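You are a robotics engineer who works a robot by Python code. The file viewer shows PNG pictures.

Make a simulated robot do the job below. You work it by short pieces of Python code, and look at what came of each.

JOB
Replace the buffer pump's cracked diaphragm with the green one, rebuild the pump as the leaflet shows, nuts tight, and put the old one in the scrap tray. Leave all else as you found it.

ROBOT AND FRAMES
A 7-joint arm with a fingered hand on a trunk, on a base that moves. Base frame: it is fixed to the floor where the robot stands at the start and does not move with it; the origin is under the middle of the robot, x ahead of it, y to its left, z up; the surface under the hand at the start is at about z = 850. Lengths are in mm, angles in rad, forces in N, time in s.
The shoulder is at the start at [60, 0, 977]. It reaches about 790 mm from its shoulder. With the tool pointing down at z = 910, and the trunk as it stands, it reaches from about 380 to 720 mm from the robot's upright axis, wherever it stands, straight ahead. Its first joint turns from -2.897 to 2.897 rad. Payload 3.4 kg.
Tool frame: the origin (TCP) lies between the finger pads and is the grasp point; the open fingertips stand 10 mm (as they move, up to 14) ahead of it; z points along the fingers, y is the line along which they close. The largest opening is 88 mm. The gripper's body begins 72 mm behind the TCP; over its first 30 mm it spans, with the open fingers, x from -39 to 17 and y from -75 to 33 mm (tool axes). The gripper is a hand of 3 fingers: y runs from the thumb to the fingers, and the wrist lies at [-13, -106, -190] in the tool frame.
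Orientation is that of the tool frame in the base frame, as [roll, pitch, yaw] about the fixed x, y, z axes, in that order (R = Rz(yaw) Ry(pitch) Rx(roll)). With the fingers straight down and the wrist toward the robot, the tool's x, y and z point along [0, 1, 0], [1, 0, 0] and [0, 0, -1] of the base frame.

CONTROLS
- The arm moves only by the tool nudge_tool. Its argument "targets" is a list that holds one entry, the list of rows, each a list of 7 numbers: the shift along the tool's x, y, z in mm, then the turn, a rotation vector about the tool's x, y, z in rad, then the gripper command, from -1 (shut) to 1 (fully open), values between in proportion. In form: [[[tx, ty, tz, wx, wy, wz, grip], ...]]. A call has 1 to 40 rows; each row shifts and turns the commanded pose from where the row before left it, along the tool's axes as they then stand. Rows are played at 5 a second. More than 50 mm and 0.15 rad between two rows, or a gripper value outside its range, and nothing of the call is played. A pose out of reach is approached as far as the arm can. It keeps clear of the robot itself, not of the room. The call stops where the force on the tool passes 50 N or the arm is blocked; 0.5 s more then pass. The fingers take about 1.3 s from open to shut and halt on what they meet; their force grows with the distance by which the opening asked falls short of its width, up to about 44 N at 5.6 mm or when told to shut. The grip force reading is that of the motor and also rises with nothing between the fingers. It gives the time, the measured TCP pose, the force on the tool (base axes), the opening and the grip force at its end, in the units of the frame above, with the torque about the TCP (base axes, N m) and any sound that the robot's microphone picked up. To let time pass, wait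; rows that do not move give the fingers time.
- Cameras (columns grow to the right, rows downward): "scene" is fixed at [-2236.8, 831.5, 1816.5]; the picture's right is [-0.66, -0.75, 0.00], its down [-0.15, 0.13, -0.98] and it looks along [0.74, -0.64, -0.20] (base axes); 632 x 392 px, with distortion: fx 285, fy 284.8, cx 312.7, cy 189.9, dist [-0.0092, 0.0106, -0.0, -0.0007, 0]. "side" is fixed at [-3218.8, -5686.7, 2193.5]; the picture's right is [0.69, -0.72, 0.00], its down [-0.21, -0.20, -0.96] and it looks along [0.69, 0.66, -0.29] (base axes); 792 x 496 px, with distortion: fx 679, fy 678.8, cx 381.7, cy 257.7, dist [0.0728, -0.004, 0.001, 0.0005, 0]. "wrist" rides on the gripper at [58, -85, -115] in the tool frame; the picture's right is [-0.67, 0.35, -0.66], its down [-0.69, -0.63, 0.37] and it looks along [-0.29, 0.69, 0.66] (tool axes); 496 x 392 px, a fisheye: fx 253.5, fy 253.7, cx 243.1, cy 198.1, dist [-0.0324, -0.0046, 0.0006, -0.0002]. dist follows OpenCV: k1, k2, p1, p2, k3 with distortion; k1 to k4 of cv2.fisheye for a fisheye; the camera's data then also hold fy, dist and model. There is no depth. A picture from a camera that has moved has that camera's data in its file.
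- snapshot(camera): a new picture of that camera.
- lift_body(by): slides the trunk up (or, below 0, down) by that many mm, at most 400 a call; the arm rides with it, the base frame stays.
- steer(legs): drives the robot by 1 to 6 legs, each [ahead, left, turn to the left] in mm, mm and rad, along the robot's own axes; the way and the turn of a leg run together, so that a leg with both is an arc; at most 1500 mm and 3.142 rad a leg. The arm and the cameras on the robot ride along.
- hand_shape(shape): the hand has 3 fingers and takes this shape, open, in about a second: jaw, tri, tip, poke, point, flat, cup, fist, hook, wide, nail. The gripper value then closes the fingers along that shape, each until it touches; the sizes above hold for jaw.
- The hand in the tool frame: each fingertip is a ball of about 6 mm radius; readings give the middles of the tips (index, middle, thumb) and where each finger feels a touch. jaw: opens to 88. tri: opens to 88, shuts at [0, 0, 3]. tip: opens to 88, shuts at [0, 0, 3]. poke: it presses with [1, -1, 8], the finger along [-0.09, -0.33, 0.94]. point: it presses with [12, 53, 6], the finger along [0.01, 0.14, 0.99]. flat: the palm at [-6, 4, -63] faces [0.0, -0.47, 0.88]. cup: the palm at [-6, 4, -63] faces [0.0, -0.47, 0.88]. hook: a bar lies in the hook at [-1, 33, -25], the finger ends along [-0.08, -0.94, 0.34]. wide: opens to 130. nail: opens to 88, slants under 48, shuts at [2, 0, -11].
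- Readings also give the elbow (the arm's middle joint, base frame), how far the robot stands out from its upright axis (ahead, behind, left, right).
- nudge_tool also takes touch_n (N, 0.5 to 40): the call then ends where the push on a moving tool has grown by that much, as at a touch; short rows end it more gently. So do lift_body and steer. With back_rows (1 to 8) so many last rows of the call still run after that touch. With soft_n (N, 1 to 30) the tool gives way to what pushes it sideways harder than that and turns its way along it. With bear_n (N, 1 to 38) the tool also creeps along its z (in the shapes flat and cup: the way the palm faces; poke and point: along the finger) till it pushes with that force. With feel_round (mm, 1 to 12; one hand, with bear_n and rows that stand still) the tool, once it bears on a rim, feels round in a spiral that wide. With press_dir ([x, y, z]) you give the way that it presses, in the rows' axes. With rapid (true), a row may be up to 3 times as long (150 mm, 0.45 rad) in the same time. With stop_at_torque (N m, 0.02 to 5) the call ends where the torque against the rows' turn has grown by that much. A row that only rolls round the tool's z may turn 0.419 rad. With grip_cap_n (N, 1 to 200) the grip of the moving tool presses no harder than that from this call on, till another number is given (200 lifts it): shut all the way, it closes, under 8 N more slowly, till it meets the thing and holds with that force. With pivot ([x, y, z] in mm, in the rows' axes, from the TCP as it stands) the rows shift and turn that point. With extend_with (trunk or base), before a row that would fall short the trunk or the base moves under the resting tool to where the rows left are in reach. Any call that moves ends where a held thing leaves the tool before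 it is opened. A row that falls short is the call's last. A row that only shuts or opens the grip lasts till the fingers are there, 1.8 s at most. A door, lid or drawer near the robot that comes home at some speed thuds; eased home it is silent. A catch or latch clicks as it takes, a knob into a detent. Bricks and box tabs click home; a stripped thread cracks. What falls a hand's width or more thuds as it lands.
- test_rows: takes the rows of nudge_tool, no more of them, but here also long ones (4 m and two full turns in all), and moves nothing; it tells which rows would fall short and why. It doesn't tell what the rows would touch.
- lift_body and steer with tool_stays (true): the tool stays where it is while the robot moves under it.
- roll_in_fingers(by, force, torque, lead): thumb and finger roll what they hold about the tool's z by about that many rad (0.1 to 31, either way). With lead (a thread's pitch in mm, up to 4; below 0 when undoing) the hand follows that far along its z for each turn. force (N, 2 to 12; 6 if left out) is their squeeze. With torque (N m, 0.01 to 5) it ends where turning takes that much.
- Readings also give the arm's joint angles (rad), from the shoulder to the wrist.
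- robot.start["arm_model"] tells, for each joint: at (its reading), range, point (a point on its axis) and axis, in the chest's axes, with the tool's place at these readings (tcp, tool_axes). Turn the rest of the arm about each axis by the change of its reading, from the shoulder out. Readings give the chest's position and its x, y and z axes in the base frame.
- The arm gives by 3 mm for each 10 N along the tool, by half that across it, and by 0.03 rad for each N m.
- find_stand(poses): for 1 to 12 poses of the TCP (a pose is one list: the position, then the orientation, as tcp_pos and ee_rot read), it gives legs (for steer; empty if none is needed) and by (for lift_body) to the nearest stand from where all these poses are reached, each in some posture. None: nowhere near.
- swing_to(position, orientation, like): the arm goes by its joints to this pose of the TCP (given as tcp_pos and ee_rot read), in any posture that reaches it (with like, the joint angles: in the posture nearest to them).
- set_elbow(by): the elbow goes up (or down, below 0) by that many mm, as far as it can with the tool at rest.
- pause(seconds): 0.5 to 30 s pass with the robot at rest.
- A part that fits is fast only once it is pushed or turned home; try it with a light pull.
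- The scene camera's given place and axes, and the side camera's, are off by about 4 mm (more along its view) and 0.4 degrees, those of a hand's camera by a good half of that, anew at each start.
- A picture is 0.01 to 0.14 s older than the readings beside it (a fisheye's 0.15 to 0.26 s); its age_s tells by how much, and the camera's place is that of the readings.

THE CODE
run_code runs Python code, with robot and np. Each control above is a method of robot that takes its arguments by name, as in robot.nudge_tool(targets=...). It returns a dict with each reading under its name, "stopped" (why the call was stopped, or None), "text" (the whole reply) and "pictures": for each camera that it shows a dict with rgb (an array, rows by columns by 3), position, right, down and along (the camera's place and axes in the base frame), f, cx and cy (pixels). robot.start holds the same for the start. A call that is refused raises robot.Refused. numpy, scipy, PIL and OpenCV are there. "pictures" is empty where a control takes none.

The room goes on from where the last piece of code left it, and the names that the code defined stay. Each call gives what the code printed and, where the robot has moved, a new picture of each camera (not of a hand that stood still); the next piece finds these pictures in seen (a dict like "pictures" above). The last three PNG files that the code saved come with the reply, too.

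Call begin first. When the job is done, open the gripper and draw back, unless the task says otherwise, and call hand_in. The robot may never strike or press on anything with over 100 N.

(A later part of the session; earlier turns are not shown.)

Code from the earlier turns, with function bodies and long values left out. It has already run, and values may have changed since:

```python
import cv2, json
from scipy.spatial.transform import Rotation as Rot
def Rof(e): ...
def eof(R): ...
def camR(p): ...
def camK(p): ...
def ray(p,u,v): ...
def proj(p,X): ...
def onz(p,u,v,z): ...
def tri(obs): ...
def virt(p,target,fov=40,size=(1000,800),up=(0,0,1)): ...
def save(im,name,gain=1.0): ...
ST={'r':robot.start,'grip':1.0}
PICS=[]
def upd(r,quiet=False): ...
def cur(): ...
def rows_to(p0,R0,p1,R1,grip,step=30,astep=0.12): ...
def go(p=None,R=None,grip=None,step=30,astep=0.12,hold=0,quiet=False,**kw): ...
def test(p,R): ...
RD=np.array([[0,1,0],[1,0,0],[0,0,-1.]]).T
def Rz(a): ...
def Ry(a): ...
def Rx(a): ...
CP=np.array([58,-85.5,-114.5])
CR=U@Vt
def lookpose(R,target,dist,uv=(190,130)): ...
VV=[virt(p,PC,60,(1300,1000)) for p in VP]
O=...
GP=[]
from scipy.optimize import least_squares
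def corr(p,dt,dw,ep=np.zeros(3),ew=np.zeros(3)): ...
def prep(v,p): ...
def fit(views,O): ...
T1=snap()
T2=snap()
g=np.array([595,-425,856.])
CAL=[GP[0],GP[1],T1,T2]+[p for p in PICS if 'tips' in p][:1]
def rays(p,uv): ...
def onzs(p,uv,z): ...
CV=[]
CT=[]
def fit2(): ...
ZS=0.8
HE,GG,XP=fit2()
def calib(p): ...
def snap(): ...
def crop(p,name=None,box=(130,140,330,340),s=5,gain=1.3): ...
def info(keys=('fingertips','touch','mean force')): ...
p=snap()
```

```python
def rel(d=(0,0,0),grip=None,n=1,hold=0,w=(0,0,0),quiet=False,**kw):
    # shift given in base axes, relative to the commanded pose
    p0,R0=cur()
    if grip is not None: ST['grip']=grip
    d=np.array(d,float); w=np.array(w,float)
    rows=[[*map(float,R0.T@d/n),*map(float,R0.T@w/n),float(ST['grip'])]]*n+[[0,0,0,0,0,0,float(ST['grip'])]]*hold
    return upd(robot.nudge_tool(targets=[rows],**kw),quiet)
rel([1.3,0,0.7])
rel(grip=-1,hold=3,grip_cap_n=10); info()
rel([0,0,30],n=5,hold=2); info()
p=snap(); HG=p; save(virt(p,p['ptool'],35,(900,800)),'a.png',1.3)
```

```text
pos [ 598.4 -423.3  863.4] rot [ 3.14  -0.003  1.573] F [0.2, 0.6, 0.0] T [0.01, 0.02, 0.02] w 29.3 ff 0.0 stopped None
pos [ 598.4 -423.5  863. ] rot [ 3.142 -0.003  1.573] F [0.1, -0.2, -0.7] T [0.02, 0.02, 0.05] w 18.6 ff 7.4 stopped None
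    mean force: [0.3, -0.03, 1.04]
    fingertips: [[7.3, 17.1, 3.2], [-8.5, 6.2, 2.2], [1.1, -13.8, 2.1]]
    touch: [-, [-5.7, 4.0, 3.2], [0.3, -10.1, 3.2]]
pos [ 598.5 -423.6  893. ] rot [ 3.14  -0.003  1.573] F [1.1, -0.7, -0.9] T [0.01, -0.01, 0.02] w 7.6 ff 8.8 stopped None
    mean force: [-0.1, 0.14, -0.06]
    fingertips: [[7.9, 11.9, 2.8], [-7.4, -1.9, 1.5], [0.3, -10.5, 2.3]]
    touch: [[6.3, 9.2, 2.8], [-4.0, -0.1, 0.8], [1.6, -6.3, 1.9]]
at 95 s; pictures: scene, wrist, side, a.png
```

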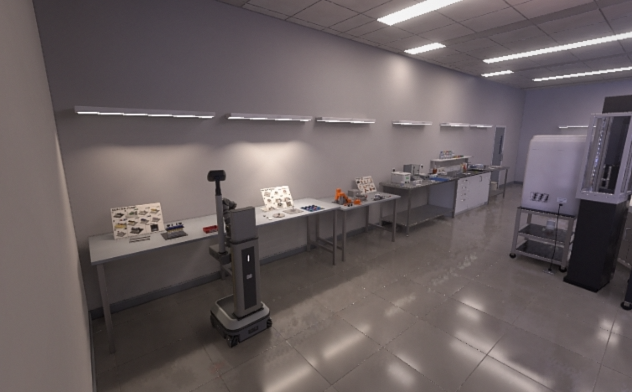

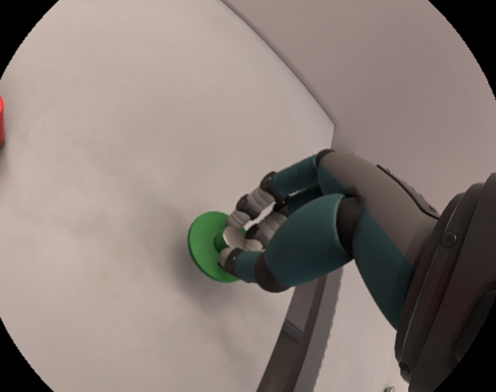

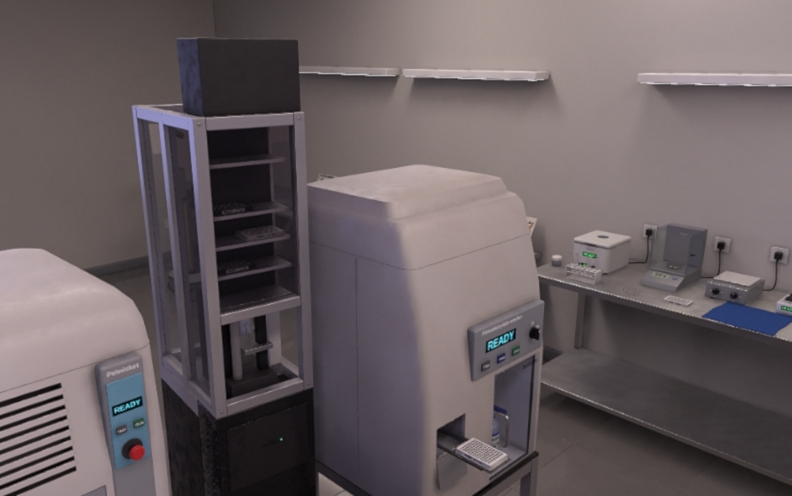

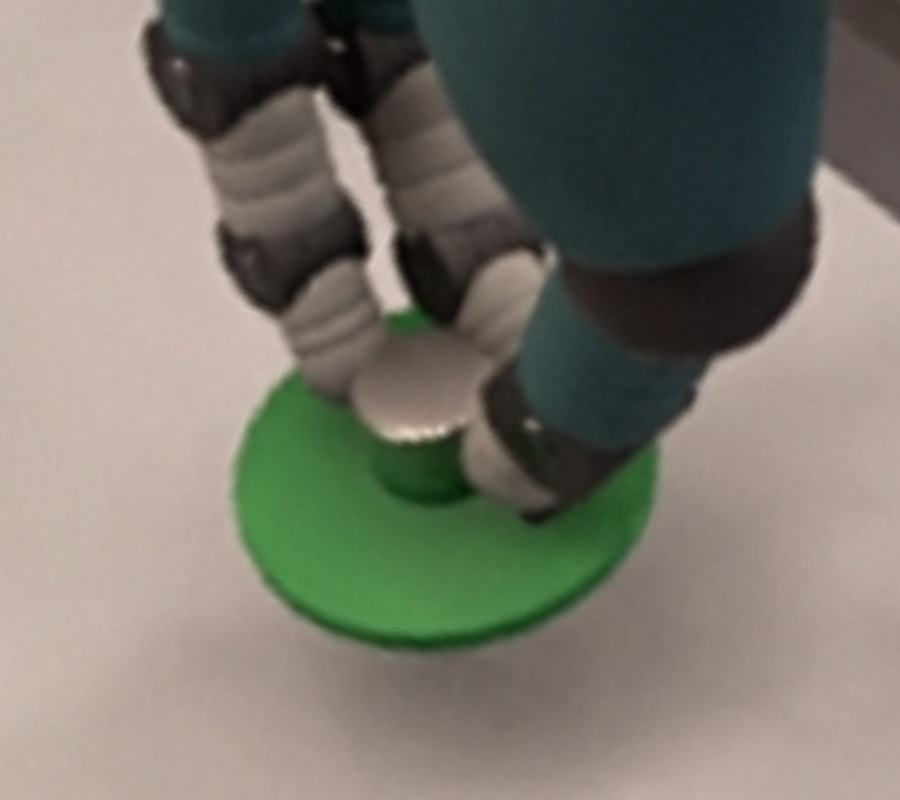

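```python
rel([0,0,-20],n=4)
rel([0,0,-10],n=10,touch_n=1.5); info()
rel(grip=-0.25,hold=2); info()
rel([0,0,30],n=4,hold=2)
def green_fit(p,z,g0,show=None):
    v=virt(p,[g0[0],g0[1],z],32,(800,700)); im=v['rgb'].astype(float)
    s=im[...,1]-im[...,0]; s[(im[...,1]<1.3*im[...,2])]=0; hi=np.median(s[s>0.6*s.max()])
    m=(s>0.45*hi).astype(np.uint8)
    cs,_=cv2.findContours(m,cv2.RETR_EXTERNAL,cv2.CHAIN_APPROX_NONE); c=max(cs,key=len)[:,0,:].astype(float)
    X=onzs(v,c,z)[:,:2]
    f=least_squares(lambda x:np.linalg.norm(X-x[:2],axis=1)-x[2],[*X.mean(0),24],loss='cauchy',f_scale=0.3)
    if show: save(v,show,1.3)
    return f.x,np.mean(np.abs(f.fun)<0.5)
p=snap(); print(green_fit(p,853.5,[598,-423],'a.png'))
```

```text
pos [ 597.5 -424.3  874. ] rot [ 3.14  -0.003  1.573] F [0.1, -0.4, -1.0] T [-0.02, 0.03, 0.02] w 1.3 ff 7.9 stopped None
pos [ 599.6 -423.1  864.5] rot [ 3.14  -0.003  1.573] F [-0.2, -0.8, 1.3] T [0.04, -0.02, 0.0] w 1.7 ff 9.9 stopped stopped in row 10: the force on the tool changed by as much as was asked; the commanded pose now lies on the row's line, as far along as the tool got
    fingertips: [[6.8, 11.6, 3.1], [-7.7, -1.7, 3.4], [0.4, -10.1, 3.6]]
    touch: [[5.2, 7.7, 2.7], [-2.4, 0.2, 0.7], [0.9, -5.8, 3.0]]
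    stopped in row 10: the force on the tool changed by as much as was asked; the commanded pose now lies on the row's line, as far along as the tool got
pos [ 599.5 -423.1  864.5] rot [-3.139  0.004  1.573] F [-0.1, 0.8, -0.1] T [-0.04, -0.02, 0.01] w 33.3 ff 0.0 stopped None
    mean force: [0.14, -0.23, 0.4]
    fingertips: [[7.1, 22.7, 2.1], [-6.8, 22.4, 2.9], [-0.4, -22.7, 2.2]]
pos [ 598.5 -423.1  893.5] rot [-3.139  0.004  1.573] F [0.1, 0.2, 0.7] T [0.0, -0.03, -0.01] w 33.3 ff 0.1 stopped None
(array([ 598.89 , -418.59 ,   24.224]), np.float64(0.8753830439223698))
at 102 s; pictures: scene, wrist, side, a.png
```

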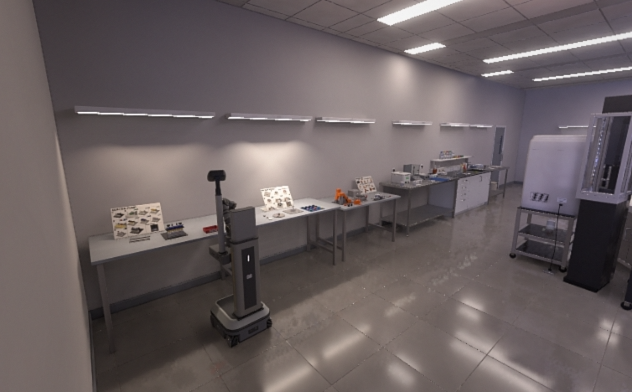

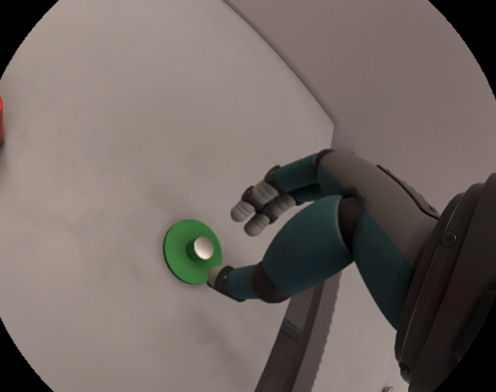

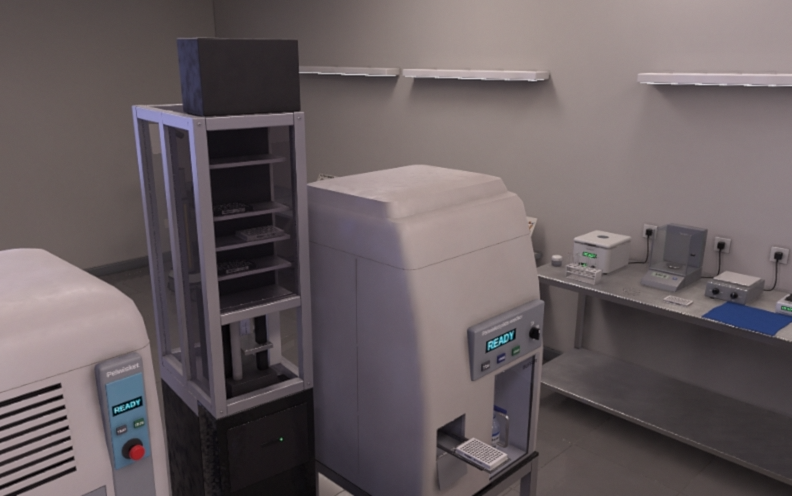

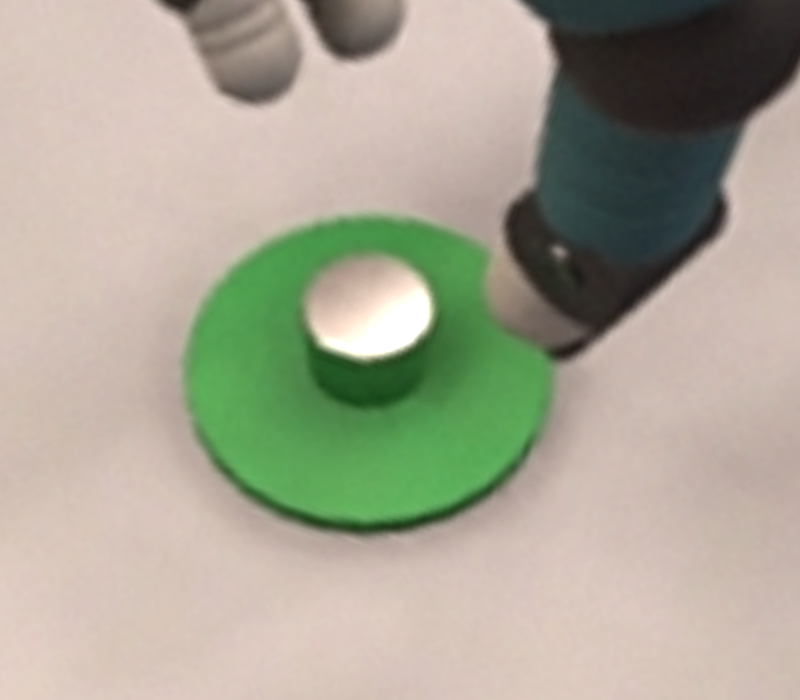

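```python
def meas(r):
    p=np.array(r['tcp_pos'],float); R=Rof(r['ee_rot'])
    w=r.get('pictures',{}).get('wrist')
    if w is not None:
        Rc=camR(w)@CR.T; U,_,Vt=np.linalg.svd(Rc+R); R=U@Vt
        p=0.5*(p+w['position']-R@CP)
    return p,R
ST['p'],ST['R']=meas(ST['r'])
def cur(): return ST['p'].copy(),ST['R'].copy()
def upd(r,quiet=False,d=None,K=None):
    same=(r['tcp_pos']==ST['r']['tcp_pos'])
    ST['r']=r; m,R=meas(r)
    if d is None or r['stopped'] or 'out of reach' in r['text'] or np.linalg.norm(ST['p']+d-m)>3.5:
        if not same: ST['p']=m
    elif not same:
        K=0.3 if np.linalg.norm(d)<45 else 0.55
        ST['p']=ST['p']+d+K*(m-ST['p']-d)
    else: ST['p']=ST['p']+d
    ST['R']=R
    if not quiet:
        e=Rot.from_matrix(R@RD.T).as_rotvec(degrees=True)
        print('est',ST['p'].round(1),'meas',m.round(1),'rotdeg',e.round(2),'F',r.get('mean force',r['wrist_force']),'T',r['torque'],'w',r['grip_width'],'ff',r['finger_force'],('STOP '+r['stopped'][:90]) if r['stopped'] else '')
    return r
def go(p=None,R=None,grip=None,step=30,astep=0.12,hold=0,quiet=False,**kw):
    p0,R0=cur()
    p=p0 if p is None else np.array(p,float); R=R0 if R is None else R
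    if grip is not None: ST['grip']=grip
    rows=rows_to(p0,R0,p,R,ST['grip'],step,astep)+[[0,0,0,0,0,0,float(ST['grip'])]]*hold
    while rows:
        r=robot.nudge_tool(targets=[rows[:40]],**kw); rows=rows[40:]
        if r['stopped']: break
    if 'out of reach' in r['text']: print('OUT OF REACH')
    return upd(r,quiet,None if ('bear_n' in kw or 'soft_n' in kw) else p-p0)
def rel(d=(0,0,0),grip=None,n=1,hold=0,w=(0,0,0),quiet=False,**kw):
    p0,R0=cur()
    if grip is not None: ST['grip']=grip
    d=np.array(d,float); w=np.array(w,float)
    rows=[[*map(float,R0.T@d/n),*map(float,R0.T@w/n),float(ST['grip'])]]*n+[[0,0,0,0,0,0,float(ST['grip'])]]*hold
    r=robot.nudge_tool(targets=[rows],**kw)
    if 'out of reach' in r['text']: print('OUT OF REACH')
    return upd(r,quiet,None if ('bear_n' in kw or 'soft_n' in kw) else d)
def snap():
    r=robot.snapshot(camera='wrist'); p=r['pictures']['wrist']; p['tcp'],p['R']=cur()
    p['Rt']=camR(p)@CR.T
    ew=Rot.from_matrix(p['R']@p['Rt'].T).as_rotvec()
    p['pos0']=p['tcp']+p['R']@CP
    q=corr(p,HE[:3],HE[3:],ew=ew); q['Rtool']=p['R']; q['ptool']=p['tcp']; PICS.append(q); return q
p=snap(); gg=green_fit(p,853.5,[598,-423])[0]; print(gg)
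go([gg[0],gg[1],875],RD,step=8)
go([gg[0],gg[1],866.5],RD,step=4,hold=2); info()
rel(grip=-1,hold=3,grip_cap_n=8); info()
p=snap(); save(virt(p,p['ptool'],35,(900,800)),'a.png',1.3)
```

```text
[ 598.794 -418.605   24.181]
est [ 599.3 -418.8  875.7] meas [ 600.4 -419.4  877.2] rotdeg [ 0.29 -0.09  0.07] F [0.6, 0.6, -0.4] T [-0.01, -0.03, 0.01] w 33.3 ff 0.1 
est [ 599.  -418.6  866.9] meas [ 599.4 -418.7  867.9] rotdeg [-0.06  0.21  0.13] F [-0.15, 0.26, -0.07] T [0.0, 0.04, -0.01] w 33.3 ff 0.0 
    mean force: [-0.15, 0.26, -0.07]
    fingertips: [[7.1, 22.7, 2.1], [-6.8, 22.4, 2.9], [-0.4, -22.7, 2.2]]
est [ 599.  -418.6  866.9] meas [ 599.4 -418.7  867.9] rotdeg [-0.06  0.21  0.13] F [0.06, -0.04, 0.06] T [0.0, 0.02, -0.01] w 9.5 ff 8.2 
    mean force: [0.06, -0.04, 0.06]
    fingertips: [[6.5, 12.2, 2.5], [-8.2, 4.9, 1.8], [0.2, -9.9, 2.4]]
    touch: [[5.7, 8.7, 3.2], [-4.7, 2.9, 3.1], [2.4, -6.1, 1.9]]
at 106 s; pictures: scene, wrist, side, a.png
```

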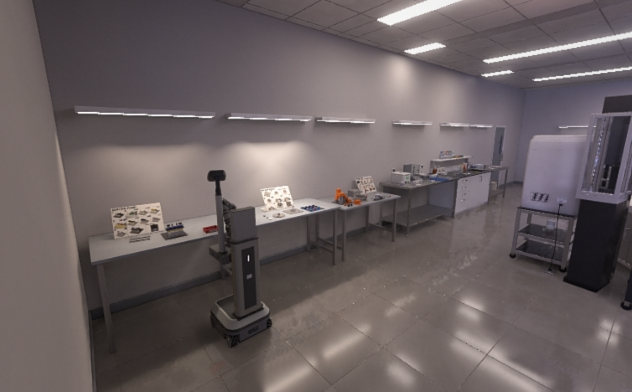

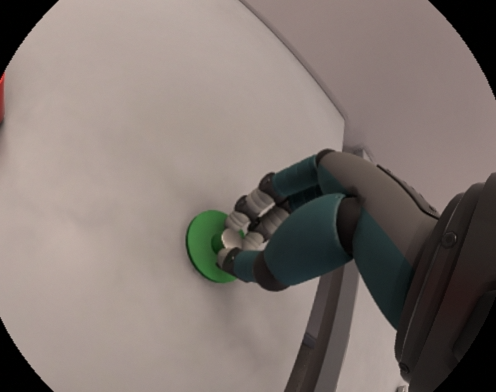

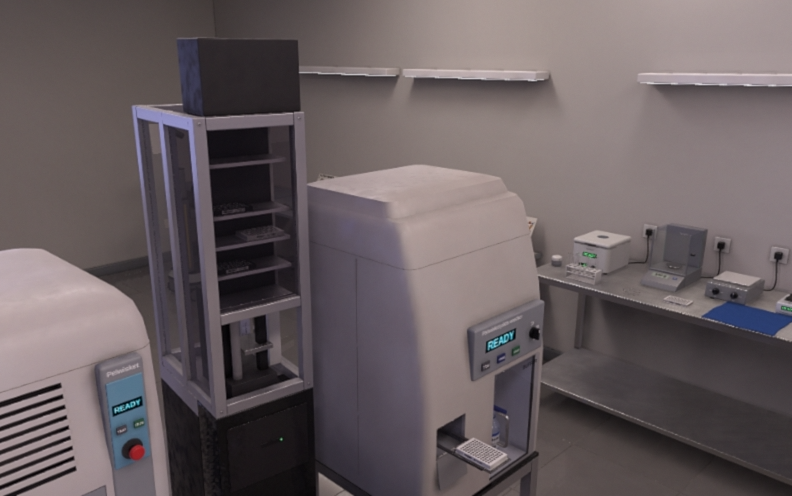

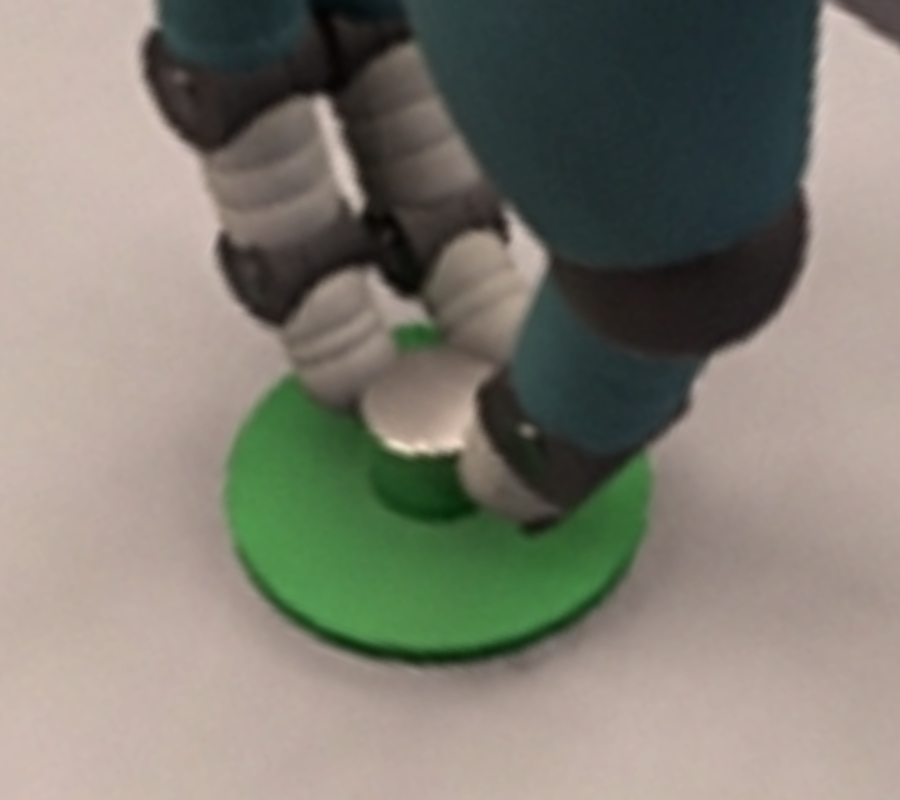

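```python
rel(grip=-0.25,hold=2)
rel([0,0,30],n=4,hold=1)
upd(robot.hand_shape(shape='tip'),True)
rel(grip=-0.25,hold=2,quiet=True)
p=snap(); gg=green_fit(p,853.5,[598,-420])[0]; print(gg)
go([gg[0],gg[1],875],RD,step=8)
go([gg[0],gg[1],865.8],RD,step=4,hold=2); info()
rel(grip=-1,hold=3,grip_cap_n=8); info()
rel([0,0,30],n=5,hold=4); info()
p=snap(); HG=p; save(virt(p,p['ptool'],35,(900,800)),'a.png',1.3)
```

```text
est [ 599.  -418.6  867.2] meas [ 599.2 -418.5  867.7] rotdeg [-0.06  0.21  0.13] F [-0.04, -0.01, 0.03] T [0.02, 0.0, -0.01] w 32.1 ff 0.0 
est [ 598.7 -418.8  897. ] meas [ 597.9 -419.4  896.8] rotdeg [-0.17  0.21  0.13] F [-0.5, -0.4, 0.4] T [0.05, 0.03, 0.01] w 32.1 ff 0.1 
[ 599.18  -417.608   24.023]
est [ 599.5 -417.6  875.2] meas [ 600.2 -417.5  875.7] rotdeg [-0.06  0.21  0.01] F [1.2, 0.4, -0.7] T [0.03, 0.0, 0.0] w 32.9 ff 0.0 
est [ 599.2 -417.2  865.6] meas [ 599.4 -416.4  865.3] rotdeg [ 0.17 -0.15  0.01] F [0.66, -0.54, -0.13] T [-0.01, 0.01, -0.01] w 32.9 ff 0.1 
    mean force: [0.66, -0.54, -0.13]
    fingertips: [[0.7, 21.6, 2.9], [-7.0, -2.9, -38.8], [0.6, -22.9, 3.2]]
est [ 599.3 -417.   865.5] meas [ 599.4 -416.5  865.2] rotdeg [ 0.17 -0.15  0.01] F [-0.06, 0.0, 0.15] T [-0.02, -0.02, 0.02] w 11.7 ff 7.5 
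    mean force: [-0.06, 0.0, 0.15]
    fingertips: [[-0.2, 11.4, 3.5], [-7.4, -3.0, -45.9], [0.2, -11.0, 2.9]]
    touch: [[0.5, 8.7, 2.5], -, [-0.2, -6.4, 3.1]]
est [ 599.4 -417.   895.9] meas [ 599.6 -417.   896.9] rotdeg [ 0.17 -0.15  0.01] F [-0.25, 0.0, -0.14] T [0.01, 0.0, 0.01] w 11.7 ff 8.6 
    mean force: [-0.25, 0.0, -0.14]
    fingertips: [[-0.2, 11.4, 3.5], [-7.4, -2.1, -49.4], [0.2, -11.0, 2.9]]
    touch: [[-0.3, 9.7, 2.8], -, [0.1, -7.4, 3.2]]
at 118 s; pictures: scene, wrist, side, a.png
```

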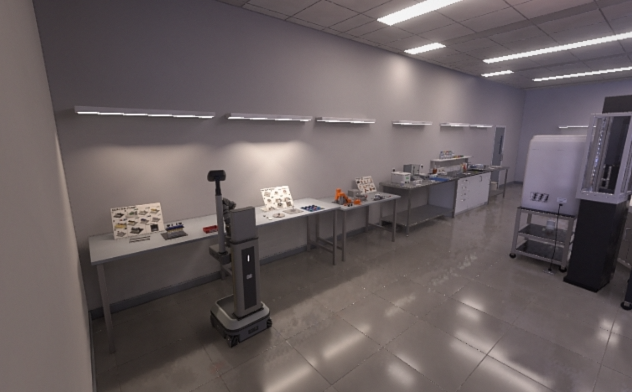

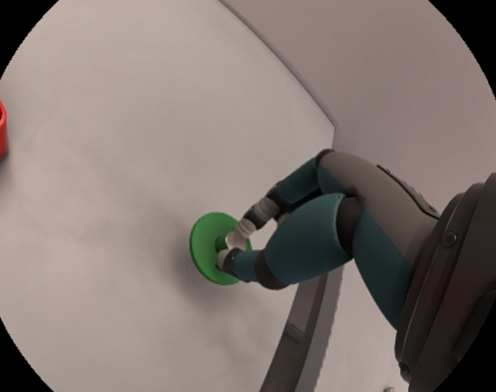

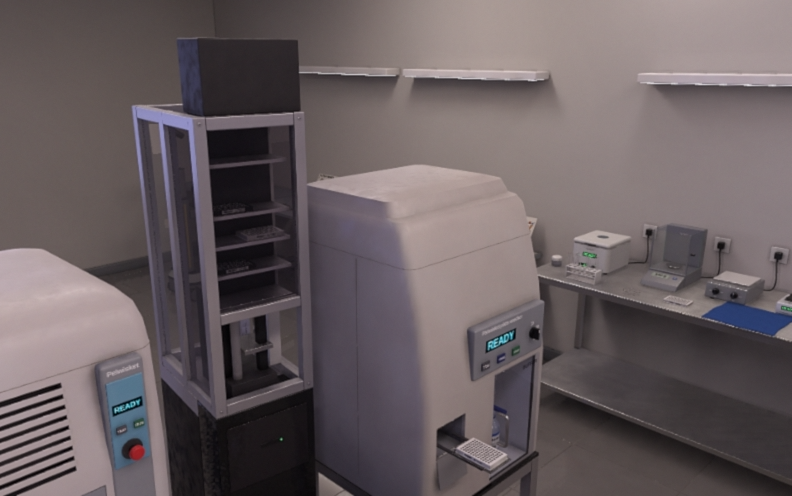

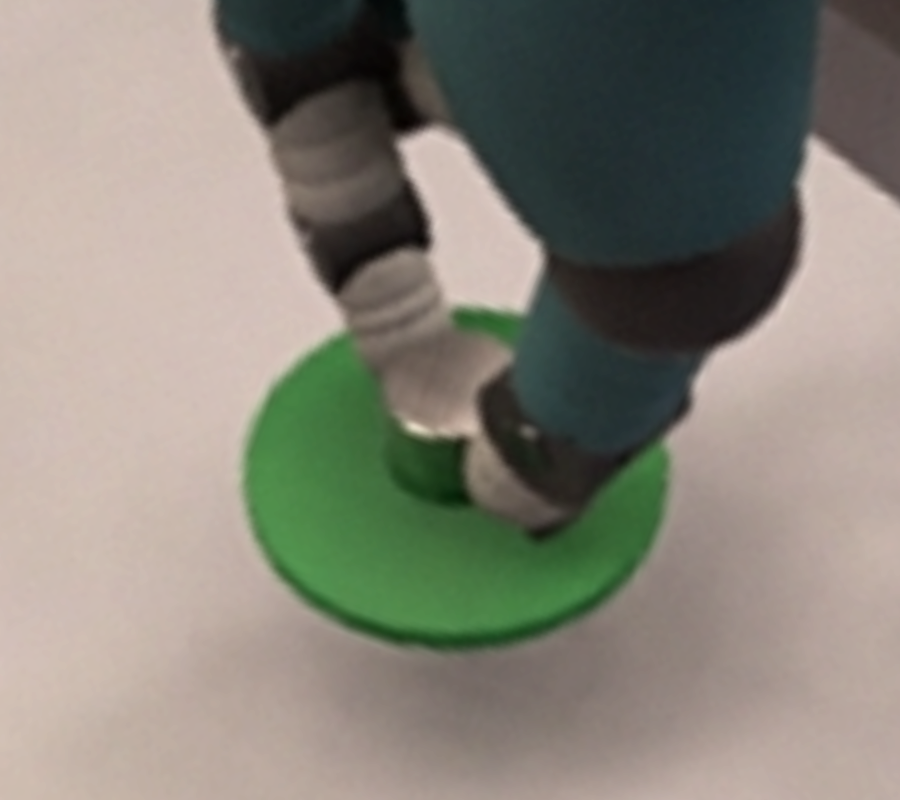

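```python
go([580,-417,1030],RD,step=20)
go([580,-330,1030],RD,step=20)
upd(robot.steer(legs=[[0,410,0]])); print(ST['r']['robot x, y, heading'],ST['r']['chest position']); info()
go([600,-50,1030],RD,step=20)
go([600,-50,880],RD,step=20)
go([600,-50,863],RD,step=1.5,touch_n=1.5); info()
rel(grip=-0.25,hold=1)
rel([0,0,40],n=4,hold=2)
p=snap(); print(green_fit(p,853.5,[600,-50],'a.png'))
```

```text
est [ 579.9 -416.4 1030.1] meas [ 579.8 -415.9 1030.2] rotdeg [ 0.17 -0.21  0.01] F [0.2, -0.4, 0.0] T [-0.02, 0.02, 0.0] w 11.7 ff 7.4 
est [ 580.3 -330.1 1030.2] meas [ 580.6 -330.2 1030.4] rotdeg [-0.17  0.03  0.01] F [0.1, -0.1, 0.9] T [0.01, 0.03, -0.01] w 11.7 ff 8.2 
est [ 579.3   83.7 1031. ] meas [ 579.3   83.7 1031. ] rotdeg [-0.29  0.03  0.01] F [-0.4, 0.8, 0.1] T [-0.03, 0.0, -0.02] w 11.7 ff 7.9 
[36.7, 174.7, 0.003] [35.8, 177.3, 975.6]
    fingertips: [[-0.2, 11.4, 3.5], [-7.4, -2.1, -49.4], [0.2, -11.0, 2.3]]
    touch: [[0.0, 8.8, 3.4], -, [-0.4, -7.3, 2.3]]
est [ 602.7  -52.8 1029.7] meas [ 602.7  -52.8 1029.7] rotdeg [-0.17  0.03  0.01] F [-0.6, 0.2, -0.8] T [0.01, -0.04, 0.01] w 11.7 ff 8.2 
est [599.2 -49.6 879.8] meas [598.5 -49.2 879.7] rotdeg [-0.17  0.03  0.01] F [-0.6, 0.2, 0.3] T [0.02, 0.01, 0.03] w 11.7 ff 7.7 
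est [599.  -48.6 865.3] meas [599.  -48.6 865.3] rotdeg [0.52 0.21 0.01] F [0.2, -0.3, 0.5] T [0.0, -0.03, 0.0] w 11.8 ff 7.7 STOP stopped in row 12: the force on the tool changed by as much as was asked; the commanded po
    fingertips: [[-0.2, 11.4, 3.5], [-7.4, -2.1, -49.4], [-0.4, -10.9, 3.1]]
    touch: [[0.6, 9.1, 3.8], -, [0.1, -6.9, 1.8]]
    stopped in row 12: the force on the tool changed by as much as was asked; the commanded pose now lies on the row's line, as far along as the tool got
est [598.9 -48.5 865.2] meas [598.7 -48.4 864.8] rotdeg [0.52 0.21 0.01] F [-0.03, -0.32, 0.26] T [0.0, 0.02, 0.02] w 32.1 ff 0.2 
est [599.1 -48.4 904.8] meas [599.4 -48.1 904.1] rotdeg [0.52 0.21 0.01] F [-0.16, -0.42, 0.38] T [0.02, 0.0, 0.03] w 32.1 ff 0.1 
(array([600.553, -50.28 ,  24.498]), np.float64(0.8433862433862434))
at 135 s; pictures: scene, wrist, side, a.png
```

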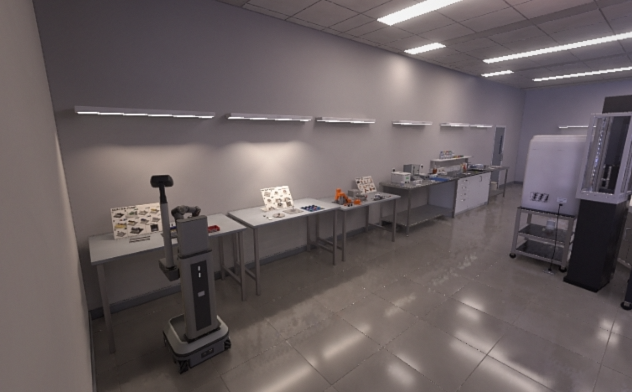

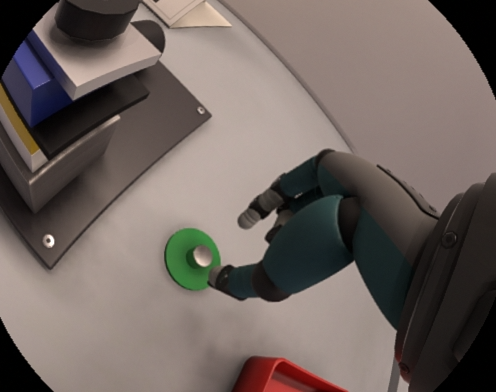

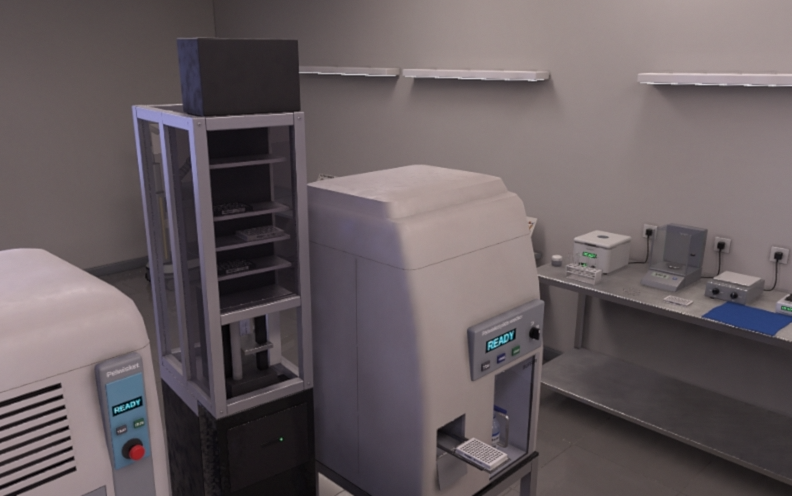

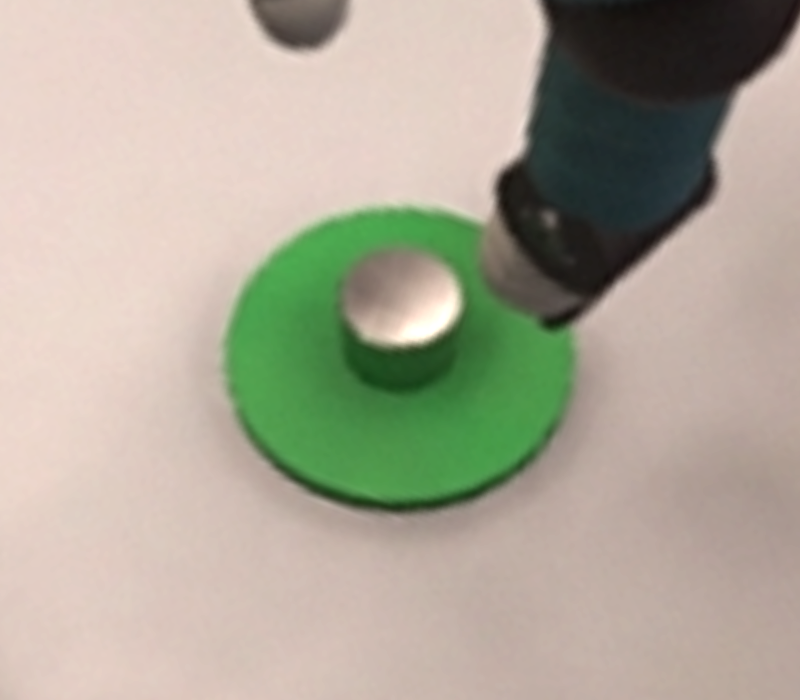

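```python
go([600,-50,1030],RD,grip=0.1)
def ortho(p,c,z,half=(45,45),s=8,yaw=0,grid=10,gain=1.3):
    # top view: up = +x, left = +y
    n0,n1=int(2*half[0]*s),int(2*half[1]*s)
    a,b=np.meshgrid((n0/2-np.arange(n0))/s,(n1/2-np.arange(n1))/s,indexing='ij')
    R=Rz(yaw); X=np.array([c[0],c[1],z])+a[...,None]*R[:,0]+b[...,None]*R[:,1]
    m=proj(p,X).astype(np.float32); im=cv2.remap(p['rgb'],m[...,0],m[...,1],cv2.INTER_CUBIC)
    im=np.clip(im*gain,0,255).astype(np.uint8)
    if grid:
        for i in range(-int(half[0]//grid),int(half[0]//grid)+1):
            for j in range(-int(half[1]//grid),int(half[1]//grid)+1):
                cv2.drawMarker(im,(int(n1/2-j*grid*s),int(n0/2-i*grid*s)),(255,0,0) if (i==0 or j==0) else (0,255,255),cv2.MARKER_CROSS,6,1)
    return im
SR=np.array([577.6,71.8,975.2]); SL=np.array([580.2,177.7,975.2]); PC=(SR+SL)/2
go([577.6,71.8,1030],RD,hold=2); A1=snap()
go([577.6,71.8,1000],RD,hold=2,step=10); A2=snap()
save(np.vstack([ortho(p,PC,975.2,(35,90),8) for p in (A1,A2)]),'a.png')
```

```text
est [ 600.5  -49.2 1029.5] meas [ 600.9  -48.6 1029.1] rotdeg [-0.29  0.09  0.07] F [-0.1, 0.1, -0.1] T [0.02, -0.03, -0.01] w 47.6 ff 0.0 
est [ 576.4   71.9 1030.6] meas [ 575.5   71.9 1031.1] rotdeg [ 0.52 -0.26  0.01] F [-0.76, 0.17, 0.16] T [-0.02, 0.02, -0.03] w 47.6 ff 0.1 
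est [577.6  71.8 999.8] meas [577.5  71.9 999.4] rotdeg [0.06 0.26 0.01] F [-0.08, 0.17, -0.09] T [-0.01, -0.05, 0.01] w 47.6 ff 0.0
at 139 s; pictures: scene, wrist, side, a.png
```

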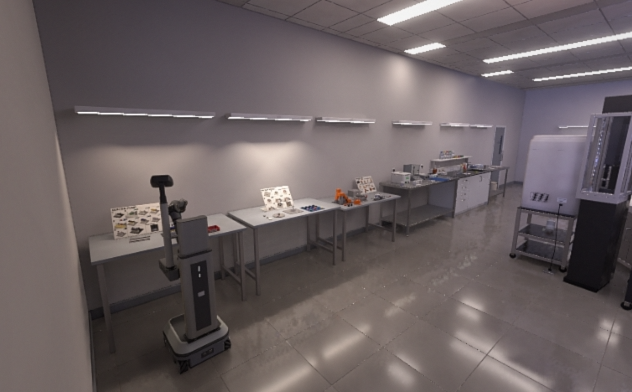

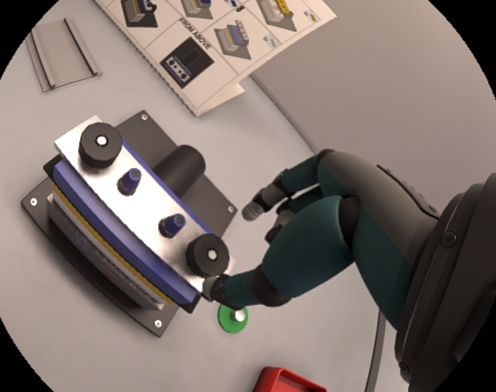

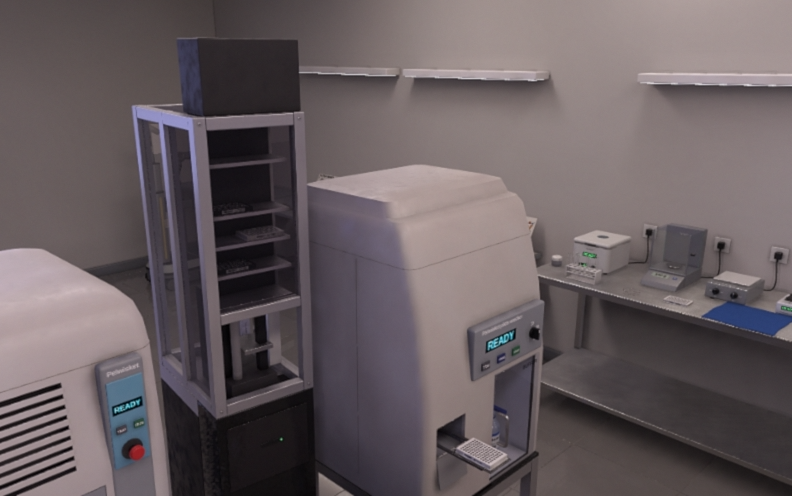

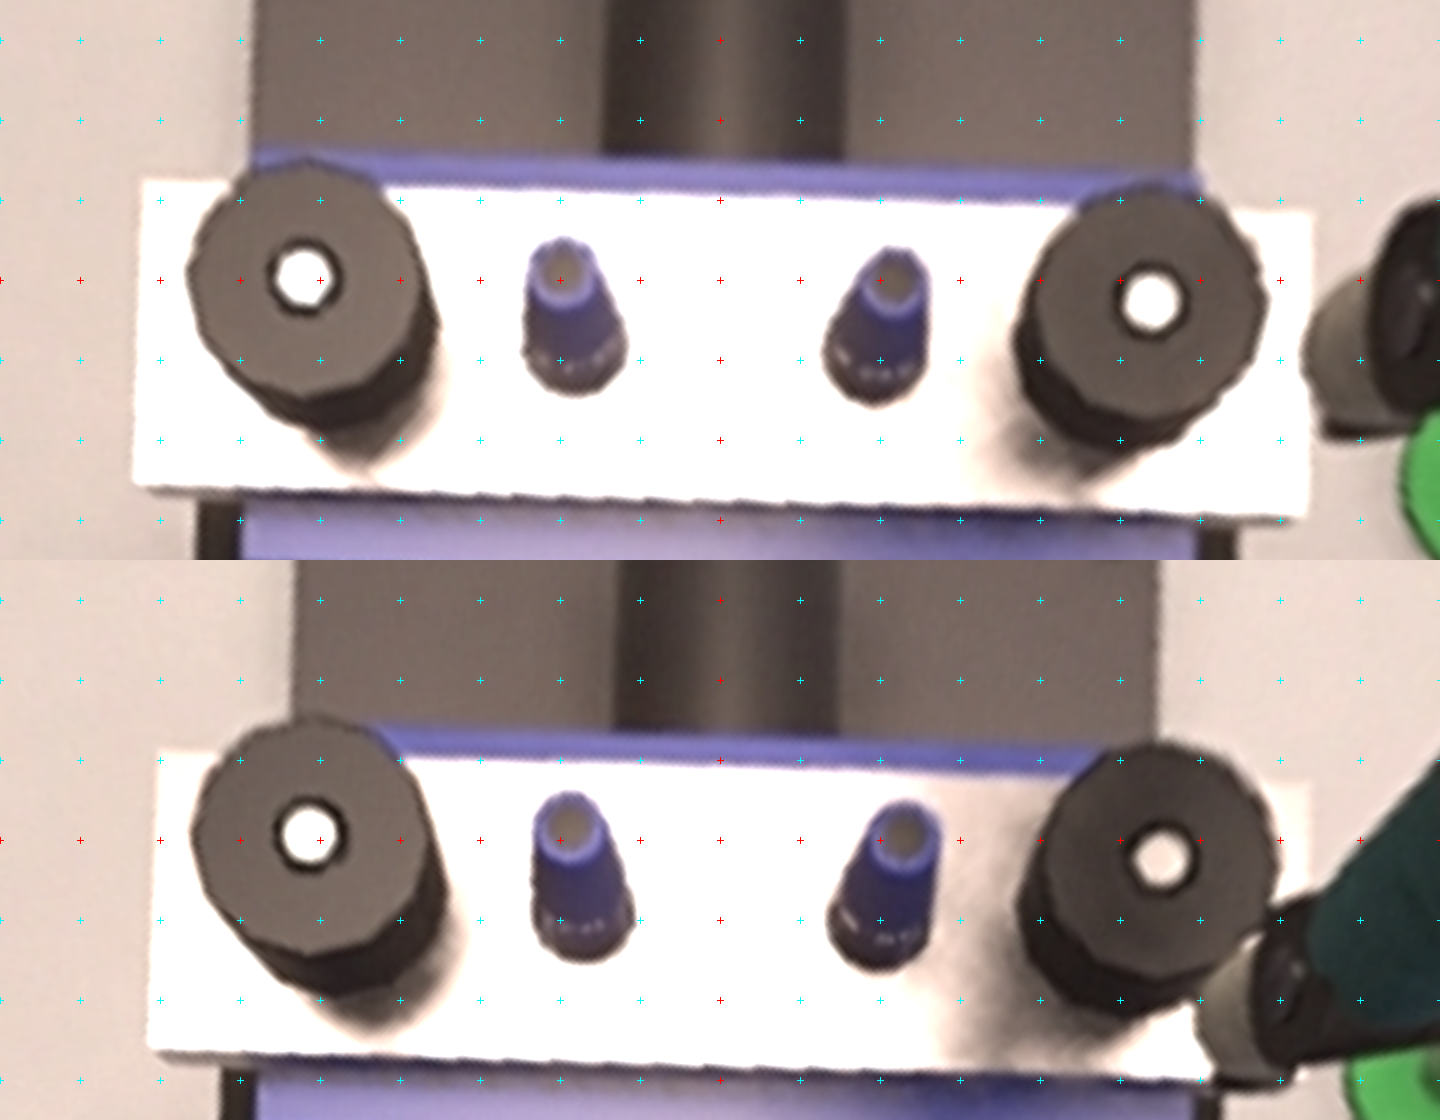

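```python
SR=np.array([576.6,70.3,975.2]); SL=np.array([579.5,176.5,975.2]); PC=(SR+SL)/2; YAW=-1.6; RP=Rz(YAW)@RD
go([576.6,70.0,985],RP,step=6)
go([576.6,70.0,973.5],RP,step=4,hold=2,touch_n=3); info()
p=snap(); save(np.hstack([ortho(p,p['ptool'],975.2,(35,35),10,grid=5),virt(p,p['ptool'],35,(700,700))['rgb']]),'a.png')
```

```text
est [577.   70.  984.7] meas [578.  70. 984.] rotdeg [-0.29 -0.2  -1.53] F [0.4, -0.3, 0.1] T [0.01, -0.03, 0.03] w 47.6 ff 0.0 
est [576.2  69.6 973.4] meas [575.3  68.7 973.1] rotdeg [-0.34 -0.09 -1.54] F [0.44, -0.23, -0.1] T [0.04, 0.02, 0.01] w 47.6 ff 0.0 
    mean force: [0.44, -0.23, -0.1]
    fingertips: [[-0.4, 29.7, 3.7], [-7.2, -2.9, -40.2], [0.0, -30.6, 3.5]]
at 142 s; pictures: scene, wrist, side, a.png
```

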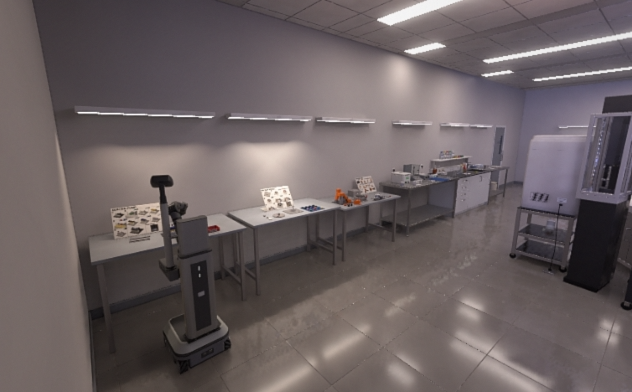

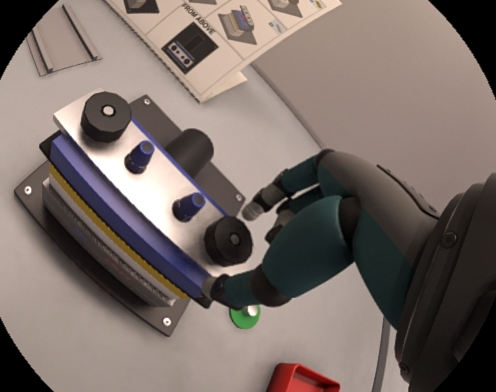

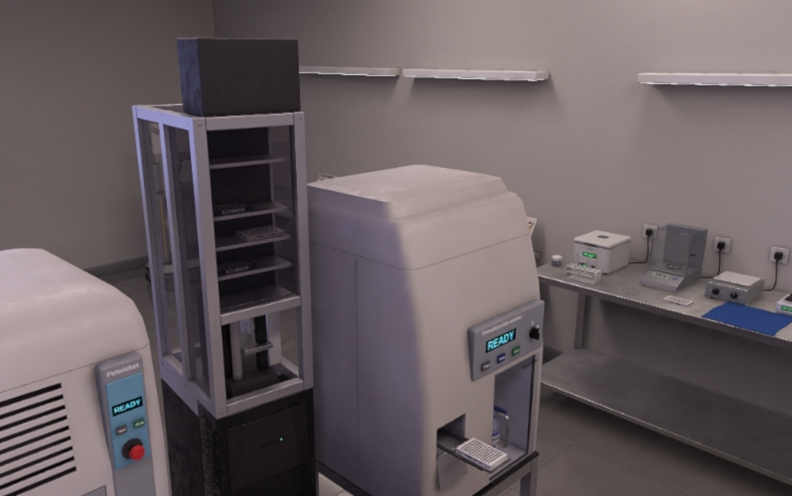

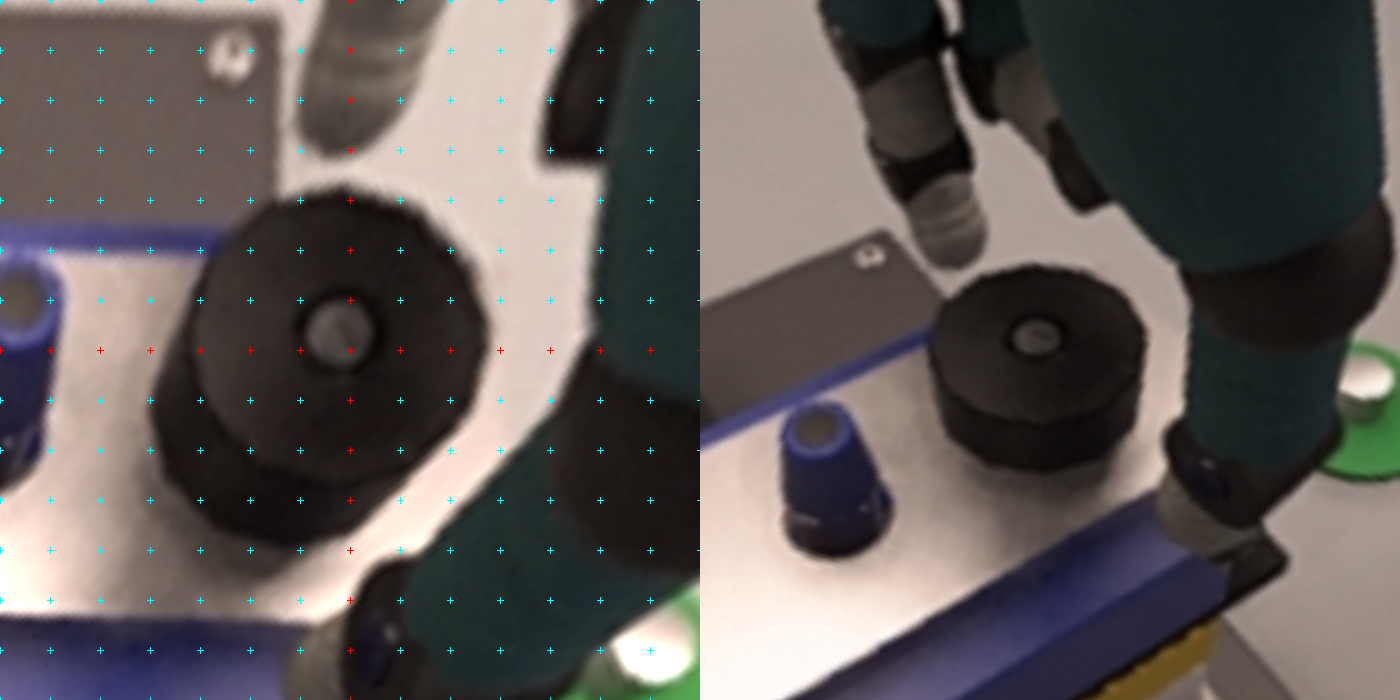

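```python
rel([1.2,0.8,0],hold=1)
N0=snap()
r=upd(robot.roll_in_fingers(by=-6.28,force=8,lead=-1.25)); print(r['text'])
p=snap(); save(np.hstack([virt(q,SR,30,(700,700))['rgb'] for q in (N0,p)]),'a.png',1.6)
```

```text
est [577.4  69.9 973.3] meas [577.3  68.8 973.2] rotdeg [-0.34 -0.09 -1.54] F [0.6, 0.2, -0.4] T [0.02, 0.02, -0.03] w 47.6 ff 0.0 
est [577.   73.5 974.1] meas [577.   73.5 974.1] rotdeg [-0.56 -0.05 69.05] F [-0.52, 0.25, -0.34] T [0.04, 0.04, 0.04] w 28.4 ff 0.1 
t: 205.5
tcp_pos: [577.0, 73.5, 974.1]
ee_rot: [-3.137, 0.008, 2.776]
wrist_force: [0.1, -0.3, 0.4]
mean force: [-0.52, 0.25, -0.34]
torque: [0.04, 0.04, 0.04]
grip_width: 28.4
finger_force: 0.1
shape: tip
fingertips: [[-0.4, 20.8, 4.0], [-7.6, -2.6, -40.2], [0.0, -21.8, 3.3]]
joint angles: [0.061, 0.747, -0.695, 1.007, -2.072, -1.686, 1.321]
elbow: [288.9, 144.8, 1151.5]
trunk travel left (down, up): [-449.0, 141.0]
robot x, y, heading: [36.0, 174.3, 0.001]
stands out: [579.0, 250.0, 258.0, 267.0]
chest position: [35.1, 176.4, 975.8]
chest axes: [[1.0, 0.0024, 0.0], [-0.0024, 1.0, -0.0003], [0.0, 0.0003, 1.0]]
fingers rolled: -5.411
strokes: 7
at 206 s; pictures: scene, wrist, side, a.png
```

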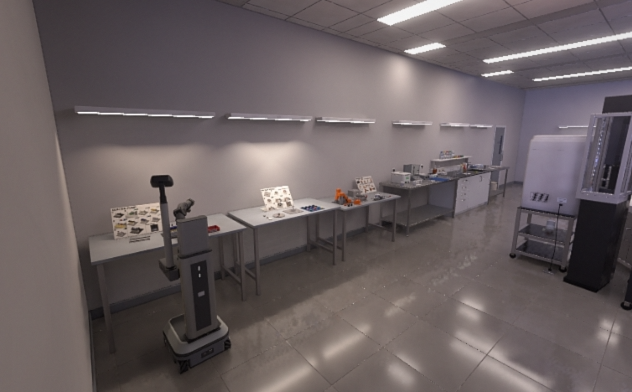

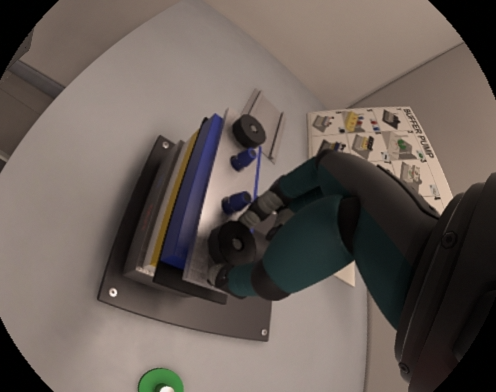

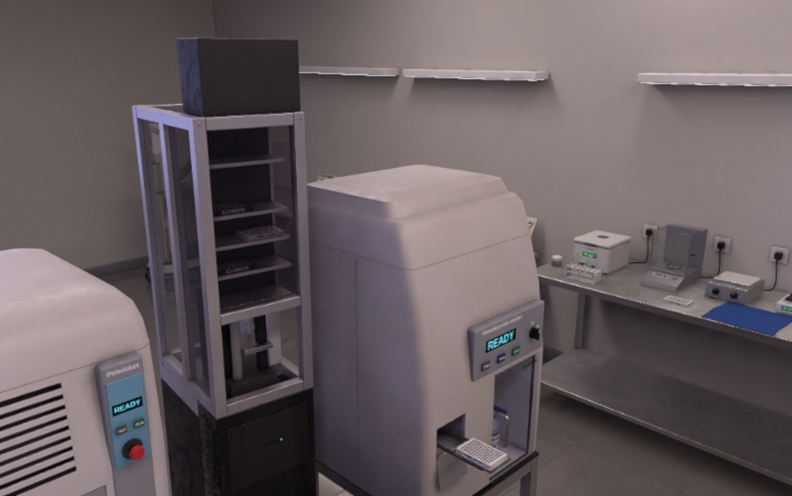

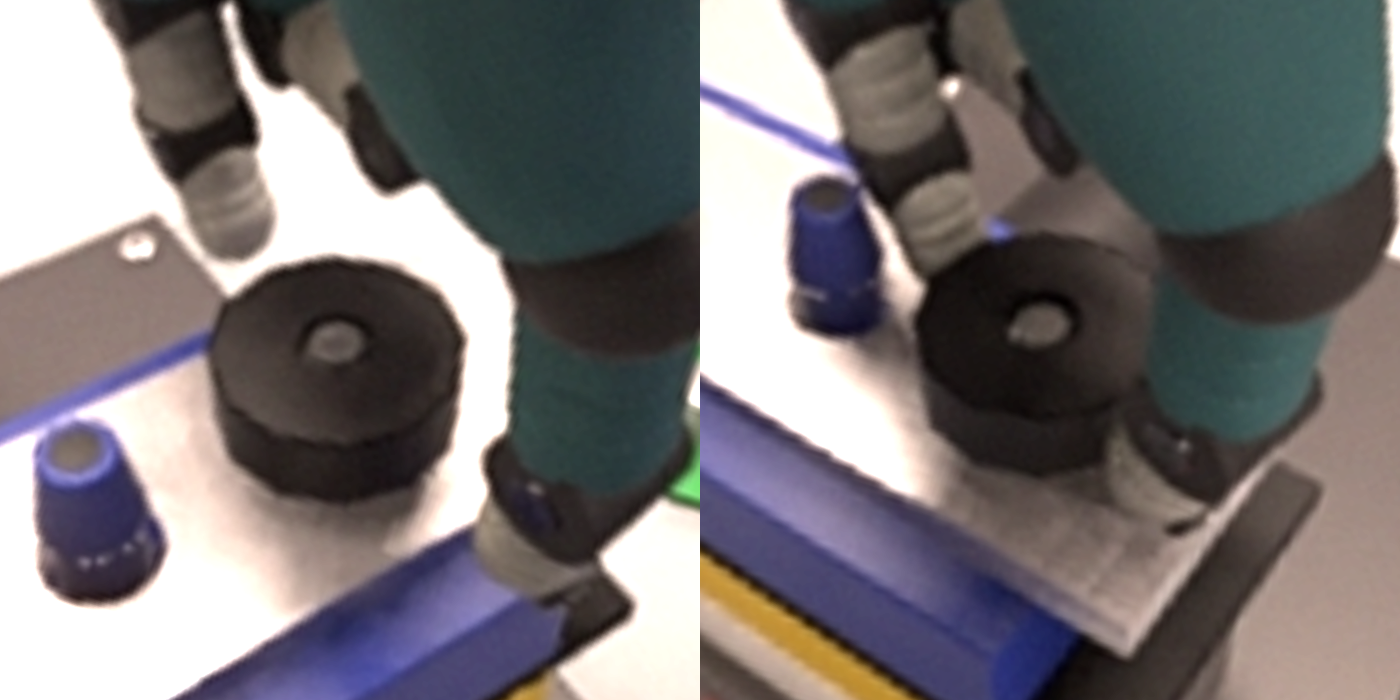

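```python
save(np.hstack([ortho(q,SR,z,(35,35),10,grid=5,gain=1.8) for q,z in ((N0,975.2),(p,976.3))]),'a.png'); print(p['ptool'])
```

```text
[577.   73.5 974.1]
at 206 s; pictures: a.png
```

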